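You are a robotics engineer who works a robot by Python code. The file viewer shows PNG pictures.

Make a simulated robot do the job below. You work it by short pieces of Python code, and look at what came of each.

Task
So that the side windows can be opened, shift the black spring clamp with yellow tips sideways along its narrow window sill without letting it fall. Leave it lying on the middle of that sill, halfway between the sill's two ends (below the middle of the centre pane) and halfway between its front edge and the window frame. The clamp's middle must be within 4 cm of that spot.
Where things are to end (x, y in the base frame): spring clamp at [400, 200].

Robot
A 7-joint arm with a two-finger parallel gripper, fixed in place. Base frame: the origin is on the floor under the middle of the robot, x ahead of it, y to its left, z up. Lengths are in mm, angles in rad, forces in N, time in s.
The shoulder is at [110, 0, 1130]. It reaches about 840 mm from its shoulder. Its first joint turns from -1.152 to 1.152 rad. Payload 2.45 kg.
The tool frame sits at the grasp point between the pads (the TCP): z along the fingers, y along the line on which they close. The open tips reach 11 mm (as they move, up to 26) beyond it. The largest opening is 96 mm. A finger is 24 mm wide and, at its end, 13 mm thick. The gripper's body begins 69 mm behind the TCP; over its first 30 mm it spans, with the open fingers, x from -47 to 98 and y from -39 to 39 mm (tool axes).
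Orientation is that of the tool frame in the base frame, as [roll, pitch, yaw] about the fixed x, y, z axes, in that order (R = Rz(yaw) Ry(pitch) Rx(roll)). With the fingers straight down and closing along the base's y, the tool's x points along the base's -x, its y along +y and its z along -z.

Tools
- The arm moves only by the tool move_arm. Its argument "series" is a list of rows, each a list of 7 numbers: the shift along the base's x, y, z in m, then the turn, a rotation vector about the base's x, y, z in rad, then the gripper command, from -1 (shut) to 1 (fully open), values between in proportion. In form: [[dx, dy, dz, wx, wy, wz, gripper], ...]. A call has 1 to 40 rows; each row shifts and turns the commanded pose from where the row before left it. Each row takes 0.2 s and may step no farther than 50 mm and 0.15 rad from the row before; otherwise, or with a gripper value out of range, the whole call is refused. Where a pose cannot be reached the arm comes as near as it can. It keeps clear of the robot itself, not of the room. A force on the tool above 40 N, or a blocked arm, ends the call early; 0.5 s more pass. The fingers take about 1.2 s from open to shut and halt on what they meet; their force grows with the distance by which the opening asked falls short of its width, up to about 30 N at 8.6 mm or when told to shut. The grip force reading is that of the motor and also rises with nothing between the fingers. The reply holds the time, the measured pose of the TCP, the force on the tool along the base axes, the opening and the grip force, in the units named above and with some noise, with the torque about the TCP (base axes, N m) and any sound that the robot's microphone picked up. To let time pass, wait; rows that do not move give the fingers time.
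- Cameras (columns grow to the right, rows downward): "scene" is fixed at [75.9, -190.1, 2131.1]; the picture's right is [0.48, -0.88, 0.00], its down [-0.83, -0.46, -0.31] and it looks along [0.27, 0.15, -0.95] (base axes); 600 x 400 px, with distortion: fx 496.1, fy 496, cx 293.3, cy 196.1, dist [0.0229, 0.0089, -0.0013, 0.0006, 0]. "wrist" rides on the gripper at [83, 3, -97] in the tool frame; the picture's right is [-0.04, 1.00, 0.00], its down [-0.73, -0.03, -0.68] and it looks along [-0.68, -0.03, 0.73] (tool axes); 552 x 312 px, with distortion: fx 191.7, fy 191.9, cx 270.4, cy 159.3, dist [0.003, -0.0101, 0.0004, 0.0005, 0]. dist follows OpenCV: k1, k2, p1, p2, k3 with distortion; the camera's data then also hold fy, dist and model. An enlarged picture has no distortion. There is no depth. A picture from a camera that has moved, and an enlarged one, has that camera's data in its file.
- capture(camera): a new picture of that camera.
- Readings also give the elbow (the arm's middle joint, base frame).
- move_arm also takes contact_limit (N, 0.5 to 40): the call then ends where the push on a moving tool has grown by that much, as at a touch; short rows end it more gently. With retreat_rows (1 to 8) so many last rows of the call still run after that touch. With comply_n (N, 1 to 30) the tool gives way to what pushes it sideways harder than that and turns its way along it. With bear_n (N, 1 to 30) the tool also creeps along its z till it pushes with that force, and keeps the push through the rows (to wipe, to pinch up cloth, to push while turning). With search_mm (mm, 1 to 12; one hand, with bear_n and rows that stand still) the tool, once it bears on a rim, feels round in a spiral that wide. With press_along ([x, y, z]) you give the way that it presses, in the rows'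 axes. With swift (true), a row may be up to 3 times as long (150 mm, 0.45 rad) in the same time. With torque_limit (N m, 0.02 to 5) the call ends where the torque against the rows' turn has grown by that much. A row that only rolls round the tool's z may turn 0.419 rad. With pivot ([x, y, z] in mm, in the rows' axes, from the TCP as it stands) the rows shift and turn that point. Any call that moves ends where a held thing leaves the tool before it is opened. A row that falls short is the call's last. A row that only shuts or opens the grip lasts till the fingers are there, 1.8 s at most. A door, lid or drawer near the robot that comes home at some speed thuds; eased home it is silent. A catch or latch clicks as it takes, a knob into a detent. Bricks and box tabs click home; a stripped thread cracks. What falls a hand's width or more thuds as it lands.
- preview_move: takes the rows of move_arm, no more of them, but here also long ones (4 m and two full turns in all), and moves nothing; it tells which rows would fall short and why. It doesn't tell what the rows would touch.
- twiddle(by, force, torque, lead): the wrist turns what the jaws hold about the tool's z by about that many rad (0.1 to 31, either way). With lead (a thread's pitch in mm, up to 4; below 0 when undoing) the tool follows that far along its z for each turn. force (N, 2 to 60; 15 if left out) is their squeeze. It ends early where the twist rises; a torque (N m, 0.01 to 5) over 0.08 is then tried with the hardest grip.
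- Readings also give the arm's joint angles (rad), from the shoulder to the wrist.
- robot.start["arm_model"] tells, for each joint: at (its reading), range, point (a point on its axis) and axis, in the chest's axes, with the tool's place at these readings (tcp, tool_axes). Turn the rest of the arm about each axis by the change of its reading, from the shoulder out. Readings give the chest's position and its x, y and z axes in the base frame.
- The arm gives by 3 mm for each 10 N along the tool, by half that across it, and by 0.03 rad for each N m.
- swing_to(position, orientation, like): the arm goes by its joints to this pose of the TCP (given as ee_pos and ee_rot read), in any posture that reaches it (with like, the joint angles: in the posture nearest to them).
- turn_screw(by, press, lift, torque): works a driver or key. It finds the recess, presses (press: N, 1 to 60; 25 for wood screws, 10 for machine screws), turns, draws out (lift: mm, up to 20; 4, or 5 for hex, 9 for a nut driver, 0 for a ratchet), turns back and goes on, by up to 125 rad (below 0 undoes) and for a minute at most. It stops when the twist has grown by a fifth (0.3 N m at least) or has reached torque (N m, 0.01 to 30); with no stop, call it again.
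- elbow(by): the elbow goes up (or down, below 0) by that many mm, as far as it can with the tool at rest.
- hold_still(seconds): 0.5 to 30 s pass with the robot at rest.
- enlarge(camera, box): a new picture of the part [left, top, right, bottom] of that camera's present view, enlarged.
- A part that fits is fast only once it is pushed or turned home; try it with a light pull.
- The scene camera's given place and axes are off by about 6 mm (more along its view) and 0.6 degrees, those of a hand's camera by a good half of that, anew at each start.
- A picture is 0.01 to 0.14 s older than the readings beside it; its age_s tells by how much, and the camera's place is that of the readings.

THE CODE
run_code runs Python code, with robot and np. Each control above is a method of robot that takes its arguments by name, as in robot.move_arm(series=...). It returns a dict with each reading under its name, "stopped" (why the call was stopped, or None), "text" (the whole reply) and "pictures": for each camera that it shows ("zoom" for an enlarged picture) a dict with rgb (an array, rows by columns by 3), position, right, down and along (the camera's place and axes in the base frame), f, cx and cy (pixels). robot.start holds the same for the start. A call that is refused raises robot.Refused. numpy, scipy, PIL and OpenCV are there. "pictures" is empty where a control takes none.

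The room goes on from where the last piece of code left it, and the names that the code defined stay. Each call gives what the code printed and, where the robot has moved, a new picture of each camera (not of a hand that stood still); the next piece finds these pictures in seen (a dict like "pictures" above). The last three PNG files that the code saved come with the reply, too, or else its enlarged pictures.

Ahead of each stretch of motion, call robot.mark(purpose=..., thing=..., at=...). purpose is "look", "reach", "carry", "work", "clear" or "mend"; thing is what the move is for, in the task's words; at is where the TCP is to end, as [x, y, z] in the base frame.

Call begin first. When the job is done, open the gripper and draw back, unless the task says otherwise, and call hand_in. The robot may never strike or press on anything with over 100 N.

Request:
begin()

```text
The code runs in /workdir/runs/start0.
t: 0.0
ee_pos: [428.2, -77.6, 1308.9]
ee_rot: [3.141, -0.001, -3.141]
wrist_force: [-0.9, -0.4, 0.0]
wrist_torque: [0.02, 0.02, 0.02]
opening: 95.8
grip_force: 0.1
joint angles: [0.236, 0.037, -0.009, 1.374, 0.0, 1.731, -0.244]
elbow: [146.5, -7.2, 1451.7]
chest position: [109.8, 0.8, 1130.6]
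chest axes: [[1.0, 0.0, 0.0], [0.0, 1.0, 0.0], [0.0, 0.0, 1.0]]
at 0 s; pictures: scene, wrist
```

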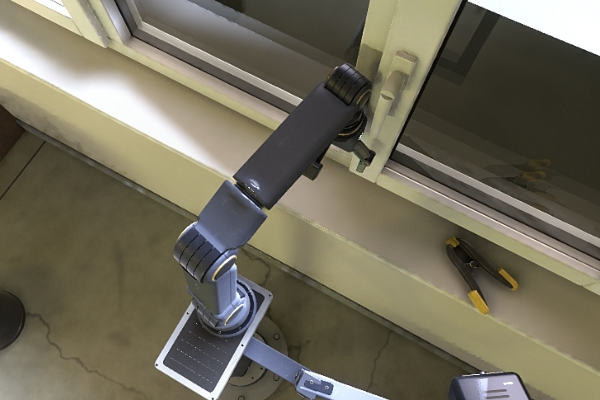

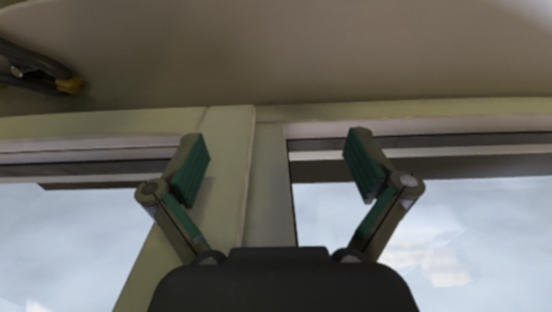

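```python
from PIL import Image
import json
s=robot.start
for k,v in s.items():
    if k not in('pictures','text'): print(k,v)
for c,p in s['pictures'].items():
    print(c,{k:v for k,v in p.items() if k!='rgb'})
z=robot.enlarge(camera='scene',box=[425,220,545,330])
print({k:v for k,v in z['pictures']['zoom'].items() if k!='rgb'}, z['pictures']['zoom']['rgb'].shape)
z1=z['pictures']['zoom']
z=robot.enlarge(camera='wrist',box=[0,10,140,130])
z2=z['pictures']['zoom']
print({k:v for k,v in z2.items() if k!='rgb'}, z2['rgb'].shape)
z=robot.enlarge(camera='scene',box=[0,0,600,400])
z3=z['pictures']['zoom']
print({k:v for k,v in z3.items() if k!='rgb'}, z3['rgb'].shape)
```

```text
stopped None
t 0.0
ee_pos [428.2, -77.6, 1308.9]
ee_rot [3.141, -0.001, -3.141]
wrist_force [-0.9, -0.4, 0.0]
wrist_torque [0.02, 0.02, 0.02]
opening 95.8
grip_force 0.1
joint angles [0.236, 0.037, -0.009, 1.374, 0.0, 1.731, -0.244]
elbow [146.5, -7.2, 1451.7]
chest position [109.8, 0.8, 1130.6]
chest axes [[1.0, 0.0, 0.0], [0.0, 1.0, 0.0], [0.0, 0.0, 1.0]]
arm_model {'at': [0.23544, 0.03665, -0.0082, 1.3741, 0.00035, 1.73067, -0.24347], 'range': [[-1.11701, 1.11701], [-1.46608, 2.05949], [-2.56563, 2.56563], [0.03491, 2.56563], [-2.86234, 2.86234], [-2.00713, 2.00713], [-3.00197, 3.00197]], 'point': [[0.0, 0.0, -116.0], [0.0, 0.0, 0.0], [3.5, -0.8, 96.7], [38.5, -9.5, 321.2], [125.4, -31.1, 363.8], [319.3, -79.2, 396.0], [319.3, -79.2, 331.0]], 'axis': [[0.0, 0.0, -1.0], [0.2333, 0.9724, 0.0], [0.0357, -0.0086, 0.9993], [0.2412, 0.9705, -0.0003], [0.9581, -0.238, 0.1592], [0.2411, 0.9705, 0.0], [-0.0001, 0.0, -1.0]], 'slides': [False, False, False, False, False, False, False], 'tcp': [319.3, -79.2, 179.4], 'tool_axes': [[-1.0, 0.0, 0.0001], [0.0, 1.0, 0.0], [-0.0001, 0.0, -1.0]]}
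scene {'position': array([  75.9, -190.1, 2131.1]), 'right': array([ 0.4801, -0.8772,  0.    ]), 'down': array([-0.8335, -0.4562, -0.3117]), 'along': array([ 0.2734,  0.1496, -0.9502]), 'f': 496.1, 'cx': 293.3, 'cy': 196.1, 'fy': 496.0, 'dist': array([ 0.0229,  0.0089, -0.0013,  0.0006,  0.    ]), 'model': 'radial', 'age_s': 0.077}
wrist {'position': array([ 347.1,  -76.9, 1407.2]), 'right': array([0.04  , 0.9992, 0.001 ]), 'down': array([ 0.7334, -0.03  ,  0.6791]), 'along': array([ 0.6787, -0.0264, -0.734 ]), 'f': 191.7, 'cx': 270.4, 'cy': 159.3, 'fy': 191.9, 'dist': array([ 0.003 , -0.0101,  0.0004,  0.0005,  0.    ]), 'model': 'radial', 'age_s': 0.048}
{'position': array([  75.9, -190.1, 2131.1]), 'right': array([ 0.4801, -0.8772,  0.    ]), 'down': array([-0.8335, -0.4562, -0.3117]), 'along': array([ 0.2734,  0.1496, -0.9502]), 'f': 1789.1, 'cx': -387.2, 'cy': -86.2, 'age_s': 0.077} (396, 600, 3)
{'position': array([ 347.1,  -76.9, 1407.2]), 'right': array([0.04  , 0.9992, 0.001 ]), 'down': array([ 0.7334, -0.03  ,  0.6791]), 'along': array([ 0.6787, -0.0264, -0.734 ]), 'f': 444.6, 'cx': 774.0, 'cy': 382.4, 'age_s': 0.048} (315, 552, 3)
{'position': array([  75.9, -190.1, 2131.1]), 'right': array([ 0.4801, -0.8772,  0.    ]), 'down': array([-0.8335, -0.4562, -0.3117]), 'along': array([ 0.2734,  0.1496, -0.9502]), 'f': 492.6, 'cx': 293.8, 'cy': 193.6, 'age_s': 0.077} (396, 600, 3)
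at 0 s; pictures: 002_zoom.png, 003_zoom.png, 004_zoom.png
```

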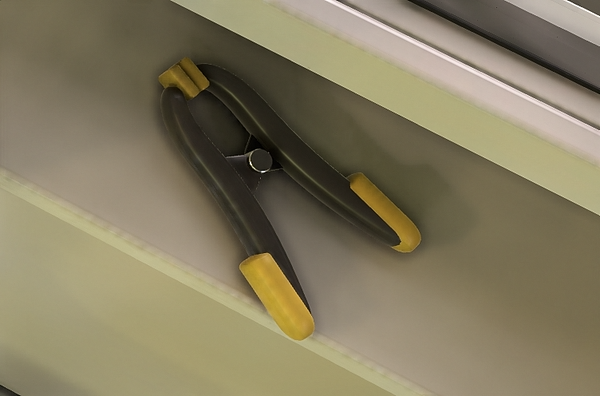

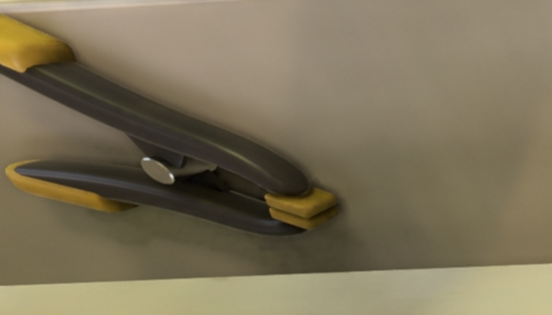

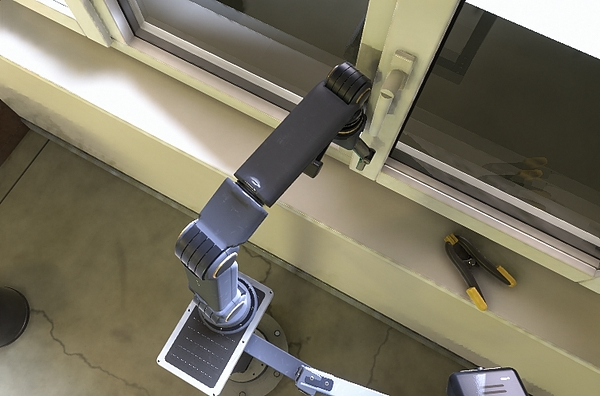

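```python
import cv2
def ray(p,u,v):
    if 'dist' in p and p.get('dist') is not None:
        K=np.array([[p['f'],0,p['cx']],[0,p.get('fy',p['f']),p['cy']],[0,0,1]])
        x,y=cv2.undistortPoints(np.array([[[u,v]]],float),K,np.array(p['dist']))[0,0]
    else:
        x=(u-p['cx'])/p['f'];y=(v-p['cy'])/p['f']
    d=np.array(p['along'])+x*np.array(p['right'])+y*np.array(p['down'])
    return np.array(p['position'],float),d/np.linalg.norm(d)
def tri(*rs):
    A=np.zeros((3,3));b=np.zeros(3)
    for o,d in rs:
        M=np.eye(3)-np.outer(d,d);A+=M;b+=M@o
    P=np.linalg.solve(A,b)
    return P.round(1),[round(float(np.linalg.norm(np.cross(P-o,d))),1) for o,d in rs]
def onz(p,u,v,z):
    o,d=ray(p,u,v);return (o+d*(z-o[2])/d[2]).round(1)
def proj(p,P):
    q=np.array(P,float)-p['position']
    x=q@p['right']/(q@p['along']);y=q@p['down']/(q@p['along'])
    if p.get('dist') is not None:
        k1,k2,p1,p2,k3=p['dist'];r2=x*x+y*y;k=1+k1*r2+k2*r2*r2
        x,y=x*k+2*p1*x*y+p2*(r2+2*x*x),y*k+p1*(r2+2*y*y)+2*p2*x*y
    return np.array([p['cx']+p['f']*x,p['cy']+p.get('fy',p['f'])*y])
print('pin',tri(ray(z1,260,160),ray(z2,157,170)))
print('tip',tri(ray(z1,177,64),ray(z2,307,216)))
print('far handle end',tri(ray(z1,413,246),ray(z2,8,170)))
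print('near yellow start',tri(ray(z1,255,256),ray(z2,25,69)))
z4=robot.enlarge(camera='wrist',box=[0,0,552,312])['pictures']['zoom']
z5=robot.enlarge(camera='scene',box=[320,30,500,210])['pictures']['zoom']
z6=robot.enlarge(camera='scene',box=[0,0,240,160])['pictures']['zoom']
```

```text
pin (array([ 410. , -419.3, 1146.1]), [4.2, 4.2])
tip (array([ 438.6, -357.2, 1145.3]), [4.2, 4.2])
far handle end (array([ 408.4, -513.1, 1138.9]), [4.2, 4.2])
near yellow start (array([ 361.7, -438.2, 1144.7]), [6.0, 6.0])
at 0 s; pictures: 005_zoom.png, 006_zoom.png, 007_zoom.png
```

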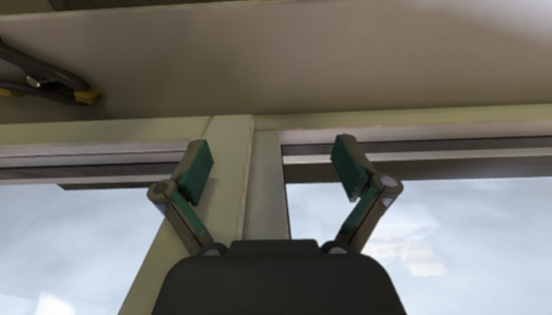

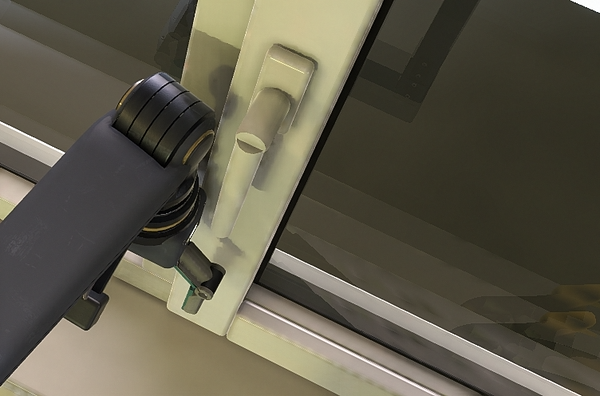

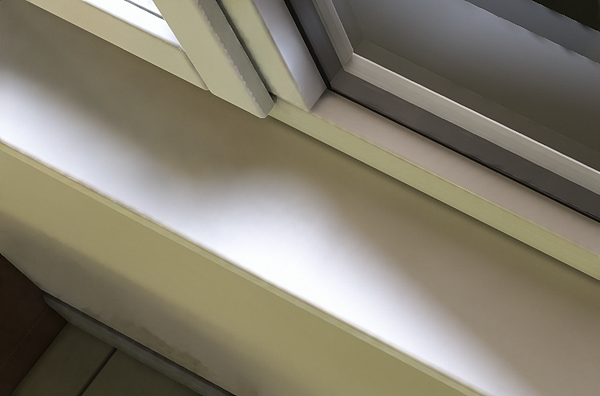

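```python
S=robot.start['pictures']['scene'];W=robot.start['pictures']['wrist']
for zz in (1110,1120,1130):
    print(zz)
    print(' front edge scene',onz(z1,0,170,zz),onz(z1,425,392,zz),onz(z6,0,140,zz),onz(z6,478,394,zz))
    print(' front edge wrist',onz(z2,40,11,zz),onz(z2,250,1,zz))
    print(' back scene',onz(z1,172,0,zz),onz(z1,600,215,zz),onz(z6,272,118,zz),onz(z6,600,283,zz))
    print(' back wrist',onz(z2,0,286,zz),onz(z2,552,263,zz),onz(z4,256,114,zz),onz(z4,552,103,zz))
    print(' post', onz(z5,167,309,zz),onz(z5,224,336,zz),onz(z4,252,114,zz),onz(z4,211,116,zz), onz(z6,263,118,zz),onz(z6,211,92,zz))
print(tri(ray(z5,167,309),ray(z4,252,114)),tri(ray(z5,224,336),ray(z4,211,116)))
def onx(p,u,v,x):
    o,d=ray(p,u,v);return (o+d*(x-o[0])/d[0]).round(1)
def ony(p,u,v,y):
    o,d=ray(p,u,v);return (o+d*(y-o[1])/d[1]).round(1)
for x in (480,470,460,440,420):
    print(x,'plate top',onx(z5,275,44,x),onx(z5,317,62,x),'handle knee',onx(z5,252,140,x),'end',onx(z5,222,234,x))
z7=robot.enlarge(camera='scene',box=[345,40,445,140])['pictures']['zoom']
z8=robot.enlarge(camera='scene',box=[435,225,530,320])['pictures']['zoom']
```

```text
1110
 front edge scene [ 340.7 -298.5 1110. ] [ 341.2 -556.2 1110. ] [ 339.5  750.2 1110. ] [ 337.1  206.4 1110. ]
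 front edge wrist [ 347.1 -453.5 1110. ] [ 347.6 -342.7 1110. ]
 back scene [ 481.4 -345.1 1110. ] [ 481.2 -608.9 1110. ] [ 485.2  535.3 1110. ] [ 484.6  166.8 1110. ]
 back wrist [ 498.6 -669.1 1110. ] [ 496.8 -244.6 1110. ] [ 496.6 -103.1 1110. ] [ 496.9  435.2 1110. ]
 post [ 480.4 -109.2 1110. ] [ 481.9 -171.6 1110. ] [ 496.3 -110.7 1110. ] [ 497.2 -189.5 1110. ] [ 481.   542.9 1110. ] [ 481.   604.6 1110. ]
1120
 front edge scene [ 338.1 -297.4 1120. ] [ 338.6 -552.6 1120. ] [ 336.9  741.  1120. ] [ 334.5  202.6 1120. ]
 front edge wrist [ 347.1 -440.8 1120. ] [ 347.6 -333.7 1120. ]
 back scene [ 477.4 -343.6 1120. ] [ 477.2 -604.8 1120. ] [ 481.2  528.2 1120. ] [ 480.6  163.4 1120. ]
 back wrist [ 493.5 -649.2 1120. ] [ 491.7 -238.9 1120. ] [ 491.5 -102.2 1120. ] [ 491.8  418.  1120. ]
 post [ 476.4 -110.  1120. ] [ 477.9 -171.8 1120. ] [ 491.2 -109.5 1120. ] [ 492.2 -185.7 1120. ] [ 477.1  535.7 1120. ] [ 477.   596.8 1120. ]
1130
 front edge scene [ 335.5 -296.3 1130. ] [ 336. -549. 1130.] [ 334.3  731.8 1130. ] [ 332.   198.7 1130. ]
 front edge wrist [ 347.1 -428.1 1130. ] [ 347.6 -324.8 1130. ]
 back scene [ 473.5 -342.1 1130. ] [ 473.3 -600.7 1130. ] [ 477.2  521.1 1130. ] [ 476.6  159.9 1130. ]
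 back wrist [ 488.4 -629.2 1130. ] [ 486.7 -233.3 1130. ] [ 486.5 -101.3 1130. ] [ 486.8  400.8 1130. ]
 post [ 472.5 -110.8 1130. ] [ 474. -172. 1130.] [ 486.2 -108.4 1130. ] [ 487.1 -181.9 1130. ] [ 473.1  528.6 1130. ] [ 473.  589. 1130.]
(array([ 472.2, -109.1, 1145.8]), [6.2, 6.2]) (array([ 467.3, -171.3, 1159.2]), [4.7, 4.7])
480 plate top [ 480.  -126.2 1570.7] [ 480.  -153.4 1571.6] handle knee [ 480.  -132.6 1463.2] end [ 480.  -135.3 1313.8]
470 plate top [ 470.  -127.8 1584.6] [ 470.  -154.3 1585.5] handle knee [ 470.  -134.  1479.7] end [ 470.  -136.7 1334. ]
460 plate top [ 460.  -129.4 1598.5] [ 460.  -155.2 1599.3] handle knee [ 460.  -135.4 1496.2] end [ 460.  -138.  1354.2]
440 plate top [ 440.  -132.5 1626.2] [ 440. -157. 1627.] handle knee [ 440.  -138.3 1529.3] end [ 440.  -140.8 1394.7]
420 plate top [ 420.  -135.7 1653.9] [ 420.  -158.8 1654.7] handle knee [ 420.  -141.1 1562.3] end [ 420.  -143.5 1435.1]
at 0 s; pictures: 008_zoom.png, 009_zoom.png
```

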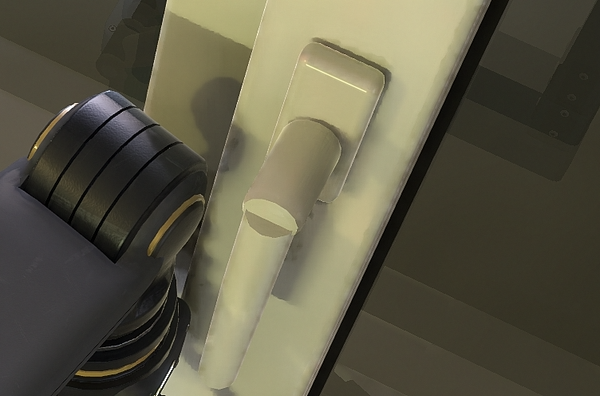

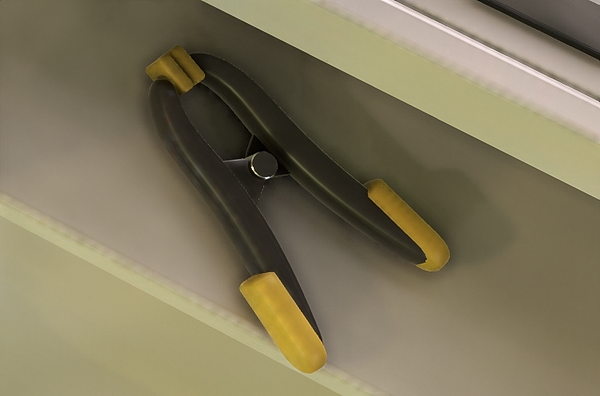

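```python
def ortho(p,z,x0,x1,y0,y1,sc=4,grid=20):
    # image: up = +x, left = +y
    xs=np.arange(x1,x0,-1/sc);ys=np.arange(y1,y0,-1/sc)
    X,Y=np.meshgrid(xs,ys,indexing='ij')
    P=np.stack([X,Y,np.full_like(X,z)],-1).reshape(-1,3)
    uv=proj(p,P).astype(np.float32)
    im=cv2.remap(np.ascontiguousarray(p['rgb']),uv[0].reshape(X.shape),uv[1].reshape(X.shape),cv2.INTER_CUBIC)
    im=(255*(im/255.)**0.7).astype(np.uint8)
    ov=im.copy()
    for x in range(int(np.ceil(x0/grid)*grid),int(x1)+1,grid):
        r=int((x1-x)*sc);cv2.line(ov,(0,r),(im.shape[1],r),(0,255,255),1);cv2.putText(im,str(x),(2,r-2),0,0.4,(255,0,0),1);cv2.putText(ov,str(x),(2,r-2),0,0.4,(255,0,0),1)
    for y in range(int(np.ceil(y0/grid)*grid),int(y1)+1,grid):
        c=int((y1-y)*sc);cv2.line(ov,(c,0),(c,im.shape[0]),(0,255,255),1);cv2.putText(im,str(y),(c+2,12),0,0.4,(255,0,0),1);cv2.putText(ov,str(y),(c+2,12),0,0.4,(255,0,0),1)
    return cv2.addWeighted(im,0.75,ov,0.25,0)
Image.fromarray(ortho(z8,1138,320,490,-540,-330)).save('o1.png')
z9=robot.enlarge(camera='scene',box=[220,260,600,400])['pictures']['zoom']
Image.fromarray(z9['rgb']).save('o2.png')
z10=robot.enlarge(camera='scene',box=[300,100,420,190])['pictures']['zoom']
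im=z10['rgb'].copy()
for P in ([428.2,-77.6-48,1298],[428.2-12,-77.6-48,1298],[428.2+12,-77.6-48,1298],[428.2,-77.6,1309],[347.1,-76.9,1407.2]):
    u=proj(z10,P);cv2.circle(im,(int(u[0]),int(u[1])),3,(255,0,0),-1)
Image.fromarray(im).save('o3.png')
```

```text
at 0 s; pictures: o1.png, o2.png, o3.png
```

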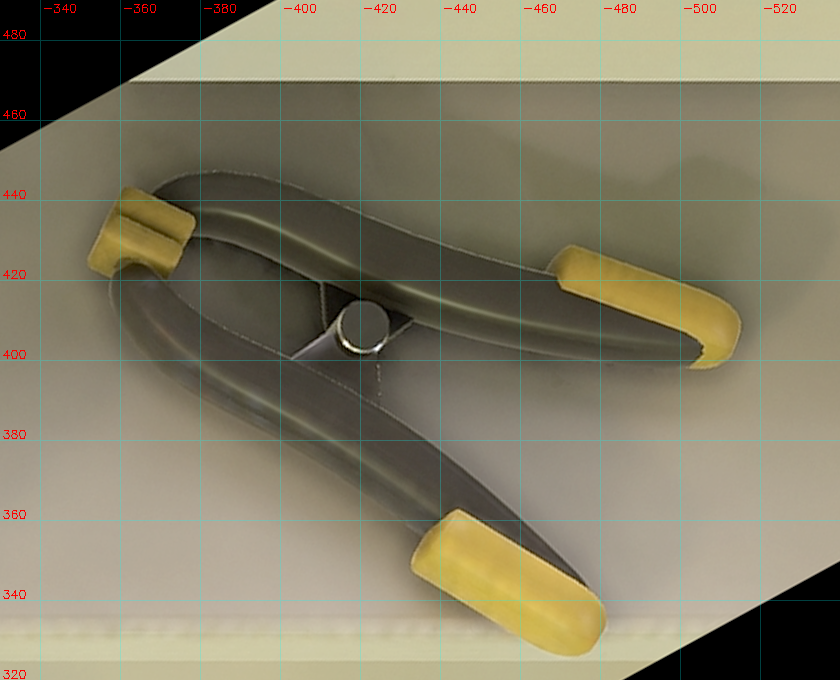

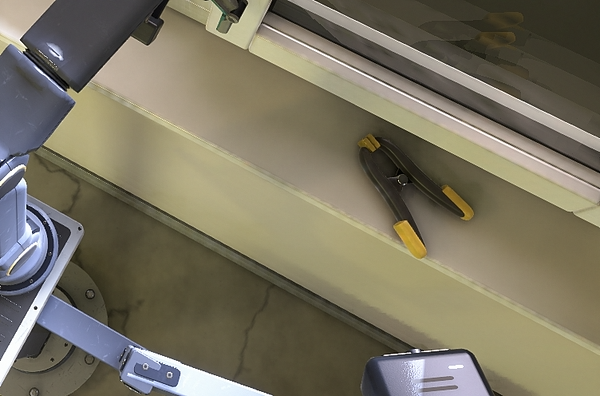

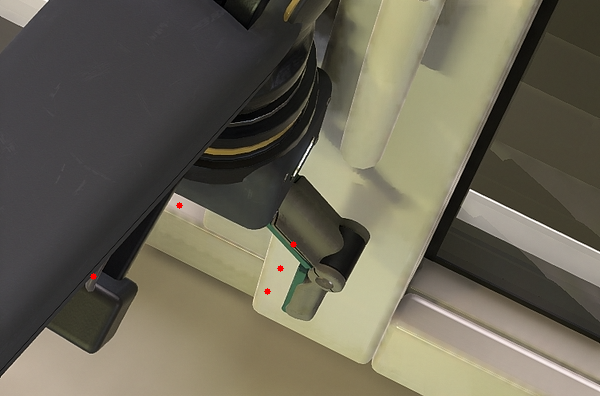

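```python
print('knuckles',onx(W,148,188,415),onx(W,409,181,415),onx(W,135,192,415),onx(W,426,186,415))
print('tips',onx(W,200,134,416),onx(W,184,134,416),onx(W,352,128,416),onx(W,370,128,416))
print('rail top',onx(z1,268,0,473),onx(z1,600,165,473))
from scipy.interpolate import CubicSpline, PchipInterpolator
from scipy.spatial.transform import Rotation as Rot
def path_rows(pts,turn,g0,g1,n,ease=True,turn_win=(0,1)):
    pts=np.array(pts,float)
    d=np.r_[0,np.cumsum(np.linalg.norm(np.diff(pts,axis=0),axis=1))];d/=d[-1]
    f=PchipInterpolator(d,pts,axis=0)
    t=np.linspace(0,1,n+1)
    s=(0.5-0.5*np.cos(np.pi*t))*0.8+0.2*t if ease else t
    P=f(s)
    a=np.clip((s-turn_win[0])/(turn_win[1]-turn_win[0]),0,1)
    rows=[]
    for i in range(n):
        rows.append([*((P[i+1]-P[i])/1000),*(np.array(turn)*(a[i+1]-a[i])),g0+(g1-g0)*min(1,t[i+1]*1.6)])
    return [[float(x) for x in r] for r in rows],P
g=lambda mm: mm/96*2-1
rows,P=path_rows([robot.start['ee_pos'],[375,-82,1292],[345,-140,1265],[348,-220,1245],[380,-340,1228],[406,-412,1215]],[0,0,np.radians(65)],1,g(66),18,turn_win=(0.08,0.95))
print(P.round(0))
print(robot.preview_move(series=rows)['text'])
```

```text
knuckles [ 415.  -136.5 1350.8] [ 415.   -17.4 1350.8] [ 415.  -141.6 1353. ] [ 415.   -11.6 1353.9]
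tips [ 416.  -124.2 1307.1] [ 416.  -134.7 1306.5] [ 416.   -28.6 1306.2] [ 416.   -17.8 1306.9]
rail top [ 473.  -378.1 1194.1] [ 473.  -565.7 1194.2]
[[ 428.  -78. 1309.]
 [ 420.  -78. 1307.]
 [ 407.  -78. 1304.]
 [ 390.  -80. 1299.]
 [ 374.  -82. 1292.]
 [ 360.  -96. 1282.]
 [ 347. -124. 1271.]
 [ 345. -153. 1261.]
 [ 346. -184. 1253.]
 [ 348. -217. 1246.]
 [ 352. -249. 1240.]
 [ 360. -280. 1236.]
 [ 370. -309. 1232.]
 [ 379. -336. 1229.]
 [ 386. -359. 1225.]
 [ 393. -379. 1221.]
 [ 399. -394. 1218.]
 [ 403. -406. 1216.]
 [ 406. -412. 1215.]]
every row is in reach
at 0 s; pictures: scene, wrist
```

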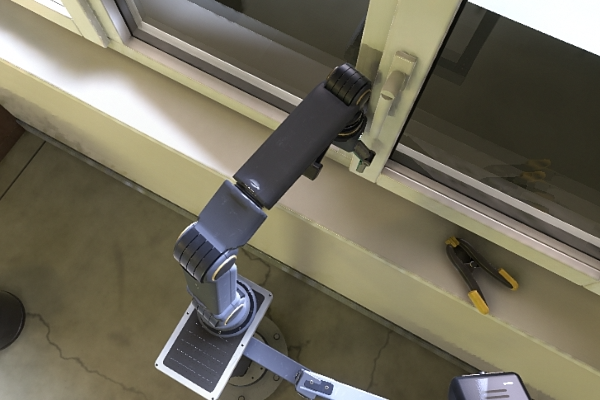

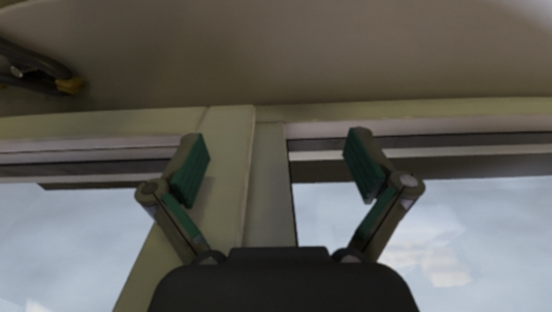

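```python
robot.mark(purpose='reach',thing='spring clamp',at=[406,-412,1215])
r=robot.move_arm(series=rows)
print(r['text'])
```

```text
t: 4.0
ee_pos: [406.3, -413.4, 1216.7]
ee_rot: [3.138, 0.0, -2.011]
wrist_force: [0.0, 0.0, -0.4]
wrist_torque: [-0.01, 0.03, -0.04]
opening: 66.0
grip_force: 0.1
joint angles: [0.798, 0.67, -0.358, 0.794, 0.22, 1.707, -2.182]
elbow: [253.6, -166.6, 1367.3]
joints allow a turn about the tool's z of: [5.411, -0.873]
chest position: [109.8, 0.8, 1130.6]
chest axes: [[1.0, 0.0, 0.0], [0.0, 1.0, 0.0], [0.0, 0.0, 1.0]]
at 4 s; pictures: scene, wrist
```

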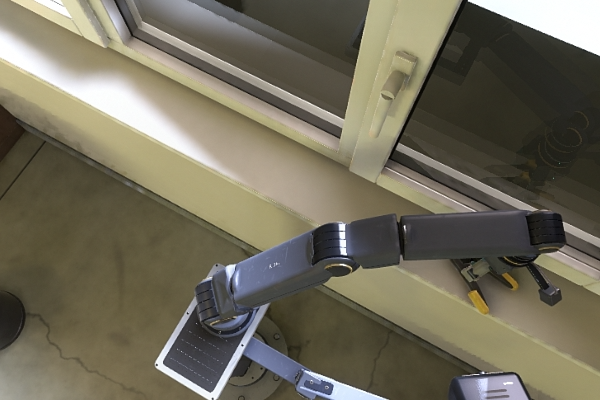

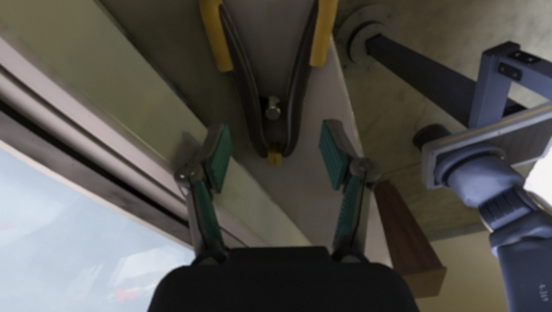

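```python
W1=seen['wrist'];S1=seen['scene']
print({k:v for k,v in W1.items() if k!='rgb'})
e=robot.enlarge(camera='wrist',box=[180,75,380,188]);w1=e['pictures']['zoom'];print(e['text'])
w2=robot.enlarge(camera='wrist',box=[110,0,440,187])['pictures']['zoom']
s2=robot.enlarge(camera='scene',box=[300,40,480,200])['pictures']['zoom']
```

```text
{'position': array([ 368.4, -487.6, 1313.5]), 'right': array([-0.8868,  0.4621,  0.003 ]), 'down': array([0.3406, 0.6494, 0.6799]), 'along': array([ 0.3123,  0.604 , -0.7332]), 'f': 191.7, 'cx': 270.4, 'cy': 159.3, 'fy': 191.9, 'dist': array([ 0.003 , -0.0101,  0.0004,  0.0005,  0.    ]), 'model': 'radial', 'age_s': 0.049}
2.76 times; it has an f, cx and cy of its own
at 4 s; pictures: 016_zoom.png, 017_zoom.png, 018_zoom.png
```

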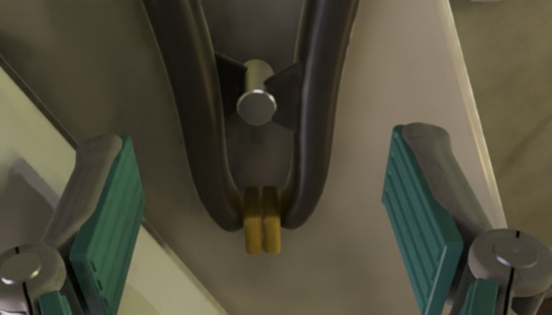

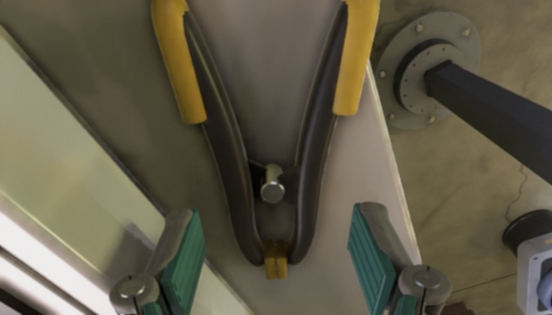

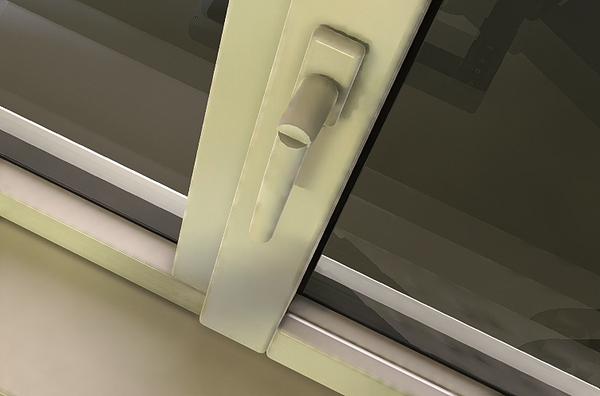

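```python
print('pin top w/w',tri(ray(w1,256.5,107.5),ray(z2,157,170)))
print('pin top w/s',tri(ray(w1,256.5,107.5),ray(z1,260,160)))
print('pin top all',tri(ray(w1,256.5,107.5),ray(z1,260,160),ray(z2,157,170)))
print('tip top w/w',tri(ray(w1,263,253),ray(z2,306,218)))
print('tip top w/s',tri(ray(w1,263,253),ray(z8,167,52)))
print('tip bottom far (z2) at y', ony(z2,339,204,-357))
for zz in (1115,1120,1125,1130):
    print(zz,'front',onz(w2,369,62,zz),onz(w2,420,258,zz),'back',onz(w2,2,26,zz),onz(w2,162,213,zz),onz(w2,254,313,zz),'pin bottom',onz(w1,257,72,zz),'pad bottom',onz(w1,262,187,zz))
Image.fromarray(ortho(w2,1135,320,490,-540,-330)).save('o1.png')
```

```text
pin top w/w (array([ 409.3, -407.5, 1156.2]), [2.3, 2.3])
pin top w/s (array([ 401.5, -413.8, 1166.7]), [2.7, 2.7])
pin top all (array([ 407. , -411.6, 1156.1]), [3.5, 6.8, 5.5])
tip top w/w (array([ 437.3, -346.2, 1157.5]), [2.2, 2.2])
tip top w/s (array([ 429.8, -353.7, 1164.4]), [2.0, 2.0])
tip bottom far (z2) at y [ 444.6 -357.  1122.7]
1115 front [ 335.7 -432.3 1115. ] [ 335.4 -274.8 1115. ] back [ 494.9 -532.7 1115. ] [ 497.2 -409.5 1115. ] [ 494.  -276.2 1115. ] pin bottom [ 409.6 -400.8 1115. ] pad bottom [ 433.8 -348.2 1115. ]
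1120 front [ 336.6 -433.7 1120. ] [ 336.2 -280.2 1120. ] back [ 491.7 -531.5 1120. ] [ 494.  -411.5 1120. ] [ 490.8 -281.5 1120. ] pin bottom [ 408.6 -403.  1120. ] pad bottom [ 432.1 -351.7 1120. ]
1125 front [ 337.4 -435.1 1125. ] [ 337.1 -285.5 1125. ] back [ 488.5 -530.4 1125. ] [ 490.7 -413.5 1125. ] [ 487.7 -286.9 1125. ] pin bottom [ 407.5 -405.2 1125. ] pad bottom [ 430.5 -355.2 1125. ]
1130 front [ 338.2 -436.5 1130. ] [ 337.9 -290.9 1130. ] back [ 485.3 -529.3 1130. ] [ 487.5 -415.4 1130. ] [ 484.5 -292.2 1130. ] pin bottom [ 406.5 -407.4 1130. ] pad bottom [ 428.8 -358.7 1130. ]
at 4 s; pictures: o1.png
```

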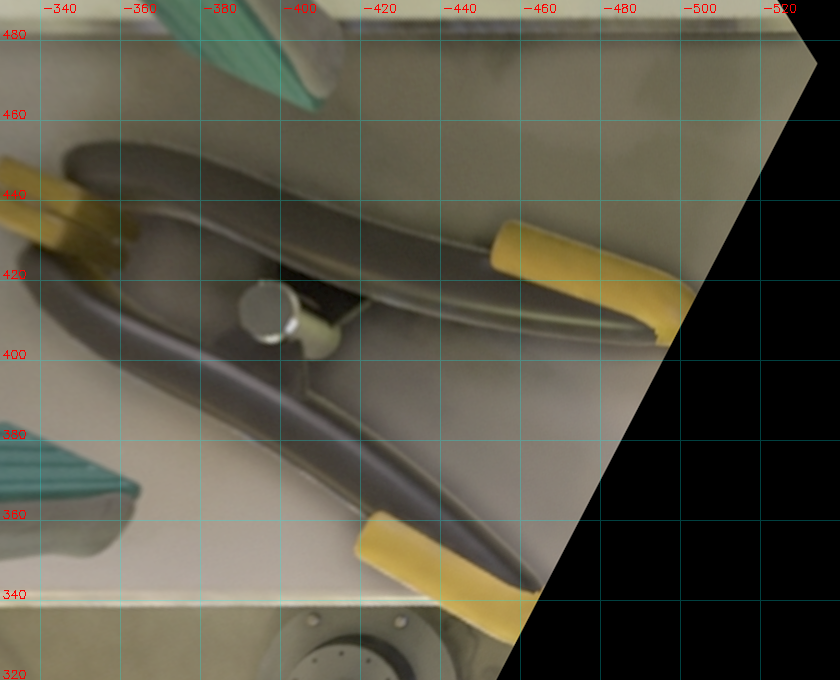

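```python
from scipy.optimize import least_squares
R0=Rot.from_euler('xyz',robot.start['ee_rot']).as_matrix();T0=np.array(robot.start['ee_pos'])
R1=Rot.from_euler('xyz',r['ee_rot']).as_matrix();T1=np.array(r['ee_pos'])
print('cam in tool',R0.T@(W['position']-T0),R1.T@(W1['position']-T1))
def adj(p,e):
    q=dict(p);B=np.array([p['right'],p['down'],p['along']]).T
    q['position']=p['position']+B@e[:3]
    B2=B@Rot.from_rotvec(e[3:]).as_matrix()
    q['right'],q['down'],q['along']=B2.T
    return q
def dist(p,u,v,P):
    o,d=ray(p,u,v);return np.cross(P-o,d)
def dline(p,u,v,x,z):
    o,d=ray(p,u,v);n=np.cross(d,[0,1,0]);n/=np.linalg.norm(n);return [(np.array([x,0,z])-o)@n]
def res(x):
    ew,es=x[:6],x[6:12];pin=x[12:15];tip=x[15:18];xb,zs,xf=x[18:21];kn=x[21:24];kn1=x[24:26]
    w=lambda p:adj(p,ew);s=lambda p:adj(p,es)
    o=[ew[:3]/2.5,ew[3:]/0.005,es[:3]/np.array([5,5,8]),es[3:]/0.008]
    o+=[dist(w(w1),256.5,107.5,pin),dist(w(z2),157,170,pin)/1.5,dist(s(z1),260,160,pin)]
    o+=[dist(w(w1),263,253,tip)/1.5,dist(w(z2),306,218,tip)/2,dist(s(z8),167,52,tip)/1.5]
    for p,u,v in [(w(w2),2,26),(w(w2),254,313),(w(z2),0,286),(w(z2),552,263),(s(z1),172,0),(s(z1),600,215)]:
        o.append(np.array(dline(p,u,v,xb,zs))/2)
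    for p,u,v in [(w(w2),367,62),(w(w2),418,258),(w(z2),40,9),(w(z2),250,0),(s(z1),0,174),(s(z1),420,394),(s(z6),0,141),(s(z6),476,394)]:
        o.append(np.array(dline(p,u,v,xf,zs))/2)
    m=np.array([1,-1,1])
    o+=[dist(w(W),409,181,T0+R0@kn),dist(w(W),148,188,T0+R0@(kn*m)),dist(s(z10),324,279,T0+R0@(kn*m))/1.5]
    k1=np.array([kn[0],*kn1])
    o+=[dist(w(w1),515,252,T1+R1@k1),dist(w(w1),20,267,T1+R1@(k1*m))]
    return np.concatenate(o)
x0=np.r_[np.zeros(12),408,-408,1156,435,-348,1157,483,1130,340,13,59,-42,45,-33]
f=least_squares(res,x0,x_scale=np.r_[1,1,1,.002,.002,.002,1,1,1,.002,.002,.002,np.ones(14)])
np.set_printoptions(suppress=True,precision=4)
print(f.x,f.cost);print(np.sqrt(np.diag(np.linalg.inv(f.jac.T@f.jac))));print(f.fun.round(1))
ew,es=f.x[:6],f.x[6:12]
for zz in (1125,1130,1135): print(zz,onz(adj(w1,ew),257,72,zz))
print(ony(adj(z2,ew),339,204,f.x[16]))
```

```text
cam in tool [ 81.19783033   0.8062737  -98.2183907 ] [ 83.27622435   3.01616955 -96.78978861]
[  -1.4504   -1.3253   -1.4061    0.0033   -0.0041    0.0018   -0.4658
   -1.6049    2.8268    0.007     0.0001    0.0005  408.2718 -411.105
 1156.6156  436.6339 -349.8717 1157.1896  481.4281 1133.3269  340.9627
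    9.922    64.366   -37.2521   49.4344  -22.7865] 8.349363596079785
[0.7938 2.169  2.2655 0.0044 0.0041 0.0034 4.3439 4.0622 6.4555 0.0043
 0.0044 0.0019 1.2259 1.6877 3.2763 1.4613 1.8439 3.2861 2.8894 5.3994
 1.5804 2.3107 2.1223 3.19   1.7912 3.4708]
[-0.6 -0.5 -0.6  0.7 -0.8  0.4 -0.1 -0.3  0.4  0.9  0.   0.1 -0.1  0.7
  0.3  0.3  0.3 -0.3 -0.2 -1.   0.2 -0.1  0.4  0.3 -0.   0.2 -0.3  0.
 -0.7  0.1 -0.9 -0.8 -0.2 -0.   0.7  1.   0.4 -0.1 -0.6 -1.2  0.4  0.4
 -0.4  1.1 -0.7 -0.  -0.9 -0.7  0.1 -0.9  0.  -0.   0.   0.2  0.6  0.6
  0.3  0.5  0.6]
1125 [ 408.3 -408.5 1125. ]
1130 [ 407.2 -410.7 1130. ]
1135 [ 406.2 -412.9 1135. ]
[ 437.3 -349.9 1132.5]
at 4 s; pictures: none, as the robot has not moved
```

```python
robot.mark(purpose='reach',thing='spring clamp',at=[408.5,-410,1159])
d=np.array([408.5,-410,1159])-T1
rows=[[*(d*k/1000),0,0,0,g(66)] for k in (0.3,0.3,0.25,0.15)]
r=robot.move_arm(series=rows,contact_limit=6)
print(r['text'])
if not r['stopped']:
    Wg0=r['pictures']['wrist']
    r=robot.move_arm(series=[[0,0,0,0,0,0,g(34)],[0,0,0,0,0,0,g(34)]])
    print(r['text'])
```

```text
t: 6.8
ee_pos: [409.6, -410.1, 1157.2]
ee_rot: [3.14, 0.0, -2.012]
wrist_force: [-0.3, -0.4, 0.2]
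wrist_torque: [-0.02, 0.01, 0.01]
opening: 66.0
grip_force: 0.0
joint angles: [0.752, 0.635, -0.349, 1.061, 0.204, 1.478, -2.187]
elbow: [257.4, -150.5, 1372.8]
joints allow a turn about the tool's z of: [5.585, -0.873]
chest position: [109.8, 0.8, 1130.6]
chest axes: [[1.0, 0.0, 0.0], [0.0, 1.0, 0.0], [0.0, 0.0, 1.0]]
Traceback (most recent call last):
  File "code10", line 8, in <module>
    Wg0=r['pictures']['wrist']
        ~~~~~~~~~~~~~^^^^^^^^^
KeyError: 'wrist'
at 7 s; pictures: scene, wrist
```

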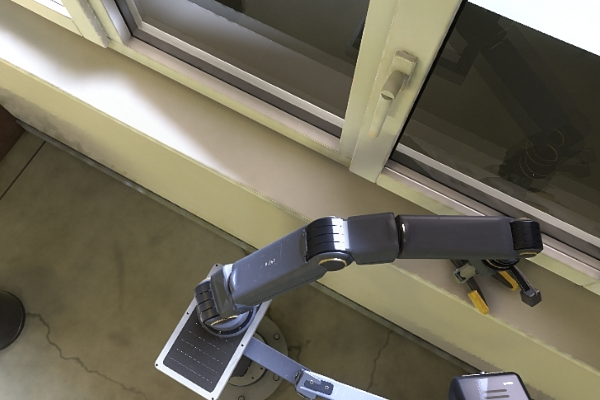

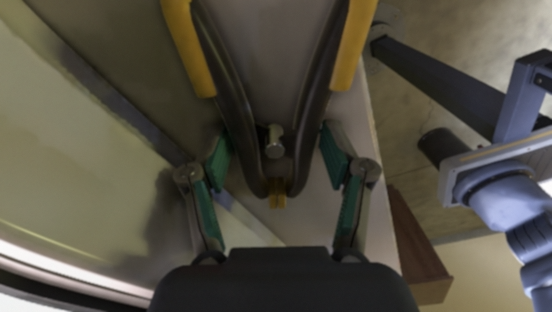

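```python
w3=robot.enlarge(camera='wrist',box=[180,100,380,213])['pictures']['zoom']
w4=robot.enlarge(camera='wrist',box=[0,0,552,312])['pictures']['zoom']
print(proj(adj(w3,ew),f.x[12:15]),proj(adj(w3,ew),f.x[15:18]))
T2=np.array(r['ee_pos']);R2=Rot.from_euler('xyz',r['ee_rot']).as_matrix()
```

```text
[261.6134 147.2237] [269.2119 305.3984]
at 7 s; pictures: 021_zoom.png, 022_zoom.png
```

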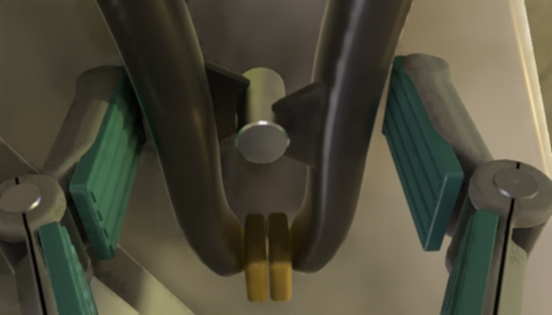

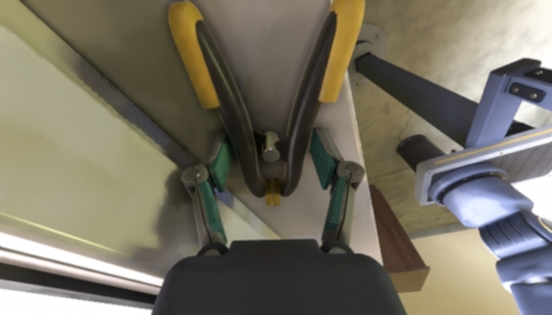

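```python
print(tri(ray(adj(w3,ew),262.5,143),ray(adj(w1,ew),256.5,107.5)))
r=robot.move_arm(series=[[0,0,0,0,0,0,g(34)],[0,0,0,0,0,0,g(34)]])
print(r['text'])
w5=robot.enlarge(camera='wrist',box=[180,100,380,213])['pictures']['zoom']
```

```text
(array([ 408.5, -409.6, 1153.4]), [0.2, 0.2])
t: 8.2
ee_pos: [409.8, -410.0, 1157.3]
ee_rot: [3.139, -0.001, -2.005]
wrist_force: [-0.6, 0.2, -0.1]
mean force: [-0.13, -0.09, 0.19]
wrist_torque: [0.0, 0.01, 0.02]
opening: 59.7
grip_force: 29.9
joint angles: [0.752, 0.634, -0.347, 1.061, 0.202, 1.478, -2.192]
elbow: [257.4, -150.5, 1372.8]
joints allow a turn about the tool's z of: [5.585, -0.873]
chest position: [109.8, 0.8, 1130.6]
chest axes: [[1.0, 0.0, 0.0], [0.0, 1.0, 0.0], [0.0, 0.0, 1.0]]
at 8 s; pictures: scene, wrist, 024_zoom.png
```

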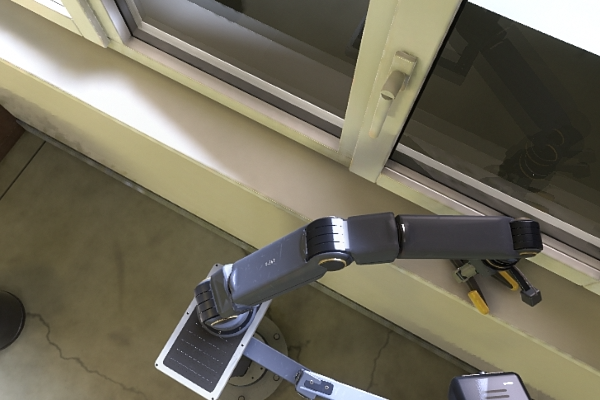

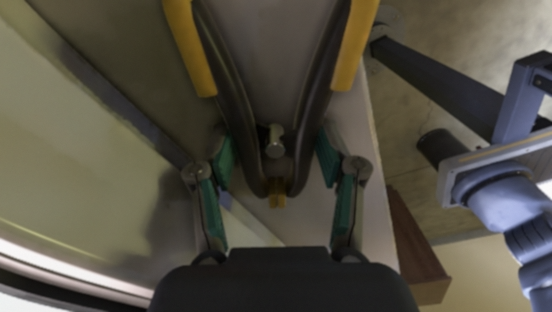

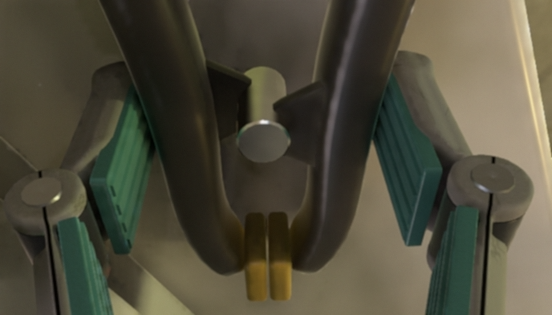

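```python
Tg=np.array(r['ee_pos']);Rg=Rot.from_euler('xyz',r['ee_rot'])
a=adj(w4,ew)
hl,hr,tp=onz(a,180,2,1141),onz(a,350,-4,1141),onz(adj(w5,ew),268,299,1154)
mid=((hl+hr)/2+tp)/2
print(hl,hr,tp,mid,'in tool',Rg.inv().apply(mid-Tg))
print('posts',onx(adj(s2,es),200,321,474),onx(adj(z6,es),263,118,474),'frame inner',onx(adj(s2,es),173,275,484),onx(adj(z6,es),309,110,484))
print('sill',onz(adj(z6,es),476,394,1130),onz(adj(z6,es),600,283,1130))
robot.mark(purpose='carry',thing='spring clamp',at=[405,218,1157])
r=robot.move_arm(series=[[0,0,0.004,0,0,0,g(34)],[0,0.001,0.008,0,0,0,g(34)],[0,0.004,0.010,0,0,0,g(34)]])
print(r['text'])
w6=robot.enlarge(camera='wrist',box=[180,100,380,213])['pictures']['zoom']
```

```text
[ 408.3 -507.1 1141. ] [ 335.4 -470.9 1141. ] [ 437.6 -346.5 1154. ] [ 404.725 -417.75  1147.5  ] in tool [9.156  1.3183 9.8126]
posts [ 474.  -107.1 1150.8] [ 474.   520.1 1151.1] frame inner [ 484.   -72.3 1190.1] [ 484.   459.2 1192. ]
sill [ 339.5  205.4 1130. ] [ 485.3  165.2 1130. ]
t: 9.2
ee_pos: [408.6, -404.7, 1179.7]
ee_rot: [3.139, -0.001, -2.005]
wrist_force: [0.0, -0.2, -1.6]
wrist_torque: [0.01, 0.02, 0.0]
opening: 59.7
grip_force: 29.9
joint angles: [0.756, 0.621, -0.346, 1.009, 0.197, 1.543, -2.183]
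elbow: [253.8, -148.0, 1375.7]
joints allow a turn about the tool's z of: [5.585, -0.873]
chest position: [109.8, 0.8, 1130.6]
chest axes: [[1.0, 0.0, 0.0], [0.0, 1.0, 0.0], [0.0, 0.0, 1.0]]
at 9 s; pictures: scene, wrist, 027_zoom.png
```

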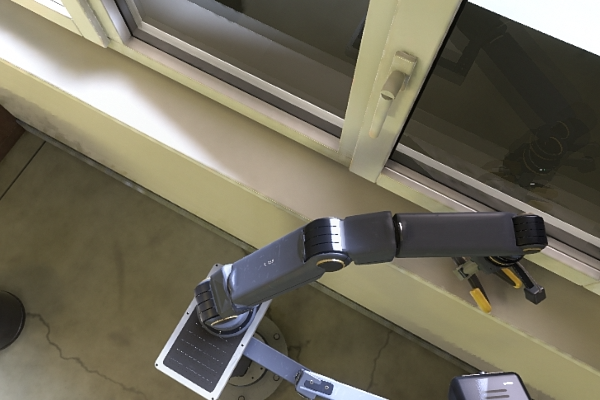

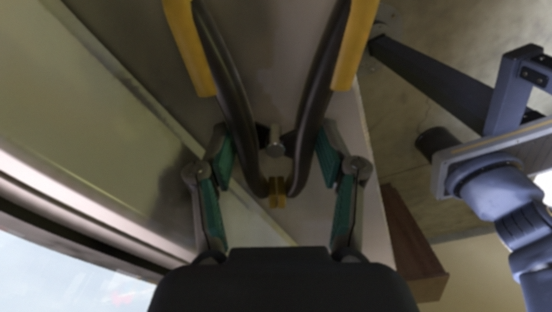

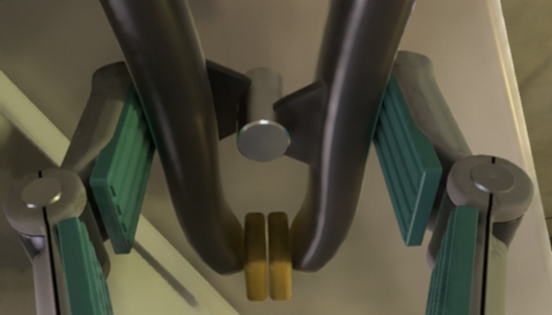

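```python
Tc=np.array(r['ee_pos'])
n=26
t=np.linspace(0,1,n+1);s_=(0.5-0.5*np.cos(np.pi*t))*0.85+0.15*t
Y=Tc[1]+(211-Tc[1])*s_
X=PchipInterpolator([Tc[1],-215,-50,211],[Tc[0],395,395,405])(Y)
Z=PchipInterpolator([Tc[1],-260,0,170,211],[Tc[2],1192,1192,1178,1168])(Y)
tilt=PchipInterpolator([Tc[1],-215,-50,190,211],[0,0.25,0.25,0,0])(Y)
turn=PchipInterpolator([Tc[1],-150,211],[0,np.radians(23),np.radians(23)])(Y)
Rs=[Rot.from_rotvec([0,-a_,0])*Rot.from_rotvec([0,0,b_]) for a_,b_ in zip(tilt,turn)]
P=np.c_[X,Y,Z]
rows=[[float(v) for v in [*((P[i+1]-P[i])/1000),*(Rs[i+1]*Rs[i].inv()).as_rotvec(),g(34)]] for i in range(n)]
for i in range(0,n+1):
    print(P[i].round(0),'wrist',(P[i]+Rs[i].apply([0,0,217])).round(0),'near handle',(P[i]+Rs[i].apply(hr-Tg-[0,0,12])).round(0))
print(robot.preview_move(series=rows)['text'])
```

```text
[ 409. -405. 1180.] wrist [ 409. -405. 1397.] near handle [ 334. -466. 1151.]
[ 408. -399. 1180.] wrist [ 406. -399. 1397.] near handle [ 335. -461. 1151.]
[ 407. -390. 1181.] wrist [ 401. -390. 1398.] near handle [ 336. -453. 1151.]
[ 406. -377. 1183.] wrist [ 394. -377. 1400.] near handle [ 337. -442. 1151.]
[ 404. -361. 1185.] wrist [ 385. -361. 1401.] near handle [ 339. -428. 1151.]
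[ 402. -341. 1187.] wrist [ 375. -341. 1402.] near handle [ 341. -412. 1151.]
[ 400. -318. 1189.] wrist [ 365. -318. 1403.] near handle [ 344. -392. 1152.]
[ 398. -292. 1191.] wrist [ 355. -292. 1404.] near handle [ 347. -369. 1152.]
[ 396. -263. 1192.] wrist [ 347. -263. 1403.] near handle [ 351. -343. 1152.]
[ 395. -233. 1192.] wrist [ 342. -233. 1402.] near handle [ 354. -315. 1152.]
[ 395. -200. 1192.] wrist [ 341. -200. 1402.] near handle [ 357. -284. 1153.]
[ 395. -167. 1192.] wrist [ 341. -167. 1402.] near handle [ 358. -252. 1153.]
[ 395. -132. 1192.] wrist [ 341. -132. 1402.] near handle [ 359. -217. 1154.]
[ 395.  -97. 1192.] wrist [ 341.  -97. 1402.] near handle [ 359. -182. 1154.]
[ 395.  -62. 1192.] wrist [ 341.  -62. 1402.] near handle [ 359. -147. 1154.]
[ 395.  -27. 1192.] wrist [ 343.  -27. 1403.] near handle [ 359. -112. 1154.]
[ 396.    7. 1192.] wrist [ 349.    7. 1404.] near handle [ 358.  -79. 1155.]
[ 396.   39. 1191.] wrist [ 359.   39. 1405.] near handle [ 357.  -46. 1156.]
[ 398.   70. 1189.] wrist [ 370.   70. 1404.] near handle [ 357.  -16. 1156.]
[ 399.   98. 1187.] wrist [ 381.   98. 1403.] near handle [ 357.   13. 1155.]
[ 400.  124. 1184.] wrist [ 390.  124. 1401.] near handle [ 357.   39. 1154.]
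[ 401.  147. 1181.] wrist [ 397.  147. 1398.] near handle [ 357.   62. 1152.]
[ 402.  167. 1178.] wrist [ 401.  167. 1395.] near handle [ 358.   82. 1150.]
[ 403.  183. 1175.] wrist [ 403.  183. 1392.] near handle [ 359.   98. 1147.]
[ 404.  196. 1172.] wrist [ 404.  196. 1389.] near handle [ 359.  111. 1144.]
[ 405.  206. 1170.] wrist [ 405.  206. 1387.] near handle [ 360.  120. 1141.]
[ 405.  211. 1168.] wrist [ 405.  211. 1385.] near handle [ 360.  126. 1140.]
every row is in reach
at 9 s; pictures: scene, wrist
```

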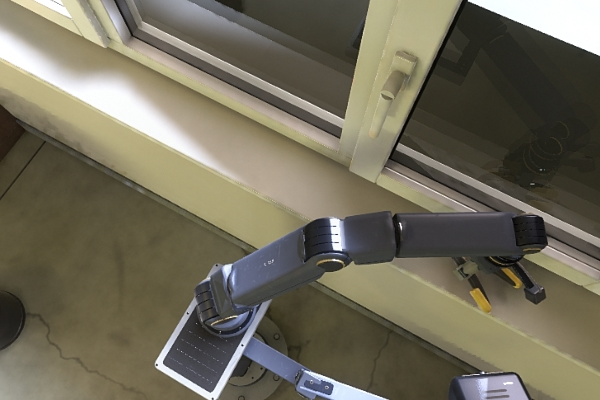

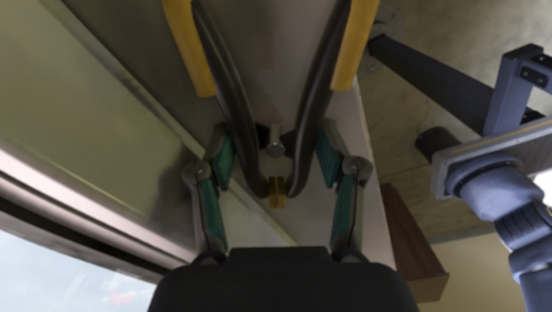

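```python
robot.mark(purpose='carry',thing='spring clamp',at=[405,211,1157])
r=robot.move_arm(series=rows)
print(r['text'])
```

```text
t: 14.8
ee_pos: [406.3, 209.7, 1167.8]
ee_rot: [-3.139, -0.002, -1.608]
wrist_force: [0.4, 0.2, -1.3]
wrist_torque: [-0.02, 0.0, -0.01]
opening: 59.7
grip_force: 30.2
joint angles: [-0.024, 0.164, 0.674, 1.738, -0.108, 1.274, -0.812]
elbow: [180.1, 20.3, 1446.2]
joints allow a turn about the tool's z of: [3.84, -3.142]
chest position: [109.8, 0.8, 1130.6]
chest axes: [[1.0, 0.0, 0.0], [0.0, 1.0, 0.0], [0.0, 0.0, 1.0]]
at 15 s; pictures: scene, wrist
```

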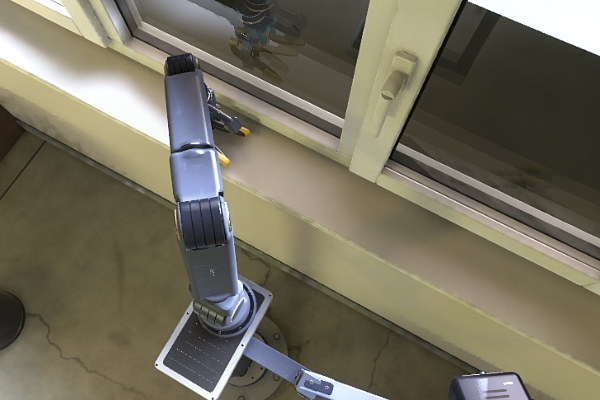

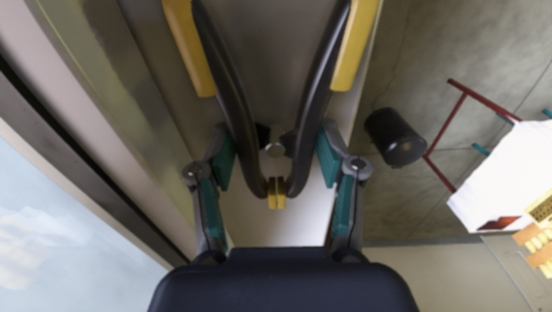

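```python
a=adj(seen['wrist'],ew)
print('front',onz(a,378,10,1130),onz(a,325,243,1130),'back',onz(a,121,3,1130),onz(a,183,152,1130))
robot.mark(purpose='carry',thing='spring clamp',at=[406,210,1156])
r=robot.move_arm(series=[[0,0,-d_,0,0,0,g(34)] for d_ in (0.004,0.003,0.002,0.0015,0.001,0.001)],contact_limit=3)
print(r['text'])
```

```text
front [ 342.3  140.8 1130. ] [ 338.9  436.4 1130. ] back [ 484.4  125.8 1130. ] [ 491.4  233.9 1130. ]
t: 16.8
ee_pos: [406.0, 210.4, 1156.9]
ee_rot: [-3.139, -0.002, -1.608]
wrist_force: [0.4, 0.3, 0.6]
wrist_torque: [-0.04, 0.0, 0.0]
opening: 59.7
grip_force: 29.9
joint angles: [-0.028, 0.173, 0.67, 1.766, -0.115, 1.237, -0.806]
elbow: [186.1, 19.1, 1443.5]
joints allow a turn about the tool's z of: [3.84, -3.142]
chest position: [109.8, 0.8, 1130.6]
chest axes: [[1.0, 0.0, 0.0], [0.0, 1.0, 0.0], [0.0, 0.0, 1.0]]
stopped in row 6: the force on the tool changed by as much as was asked; the commanded pose now lies on the row's line, as far along as the tool got
at 17 s; pictures: scene, wrist
```

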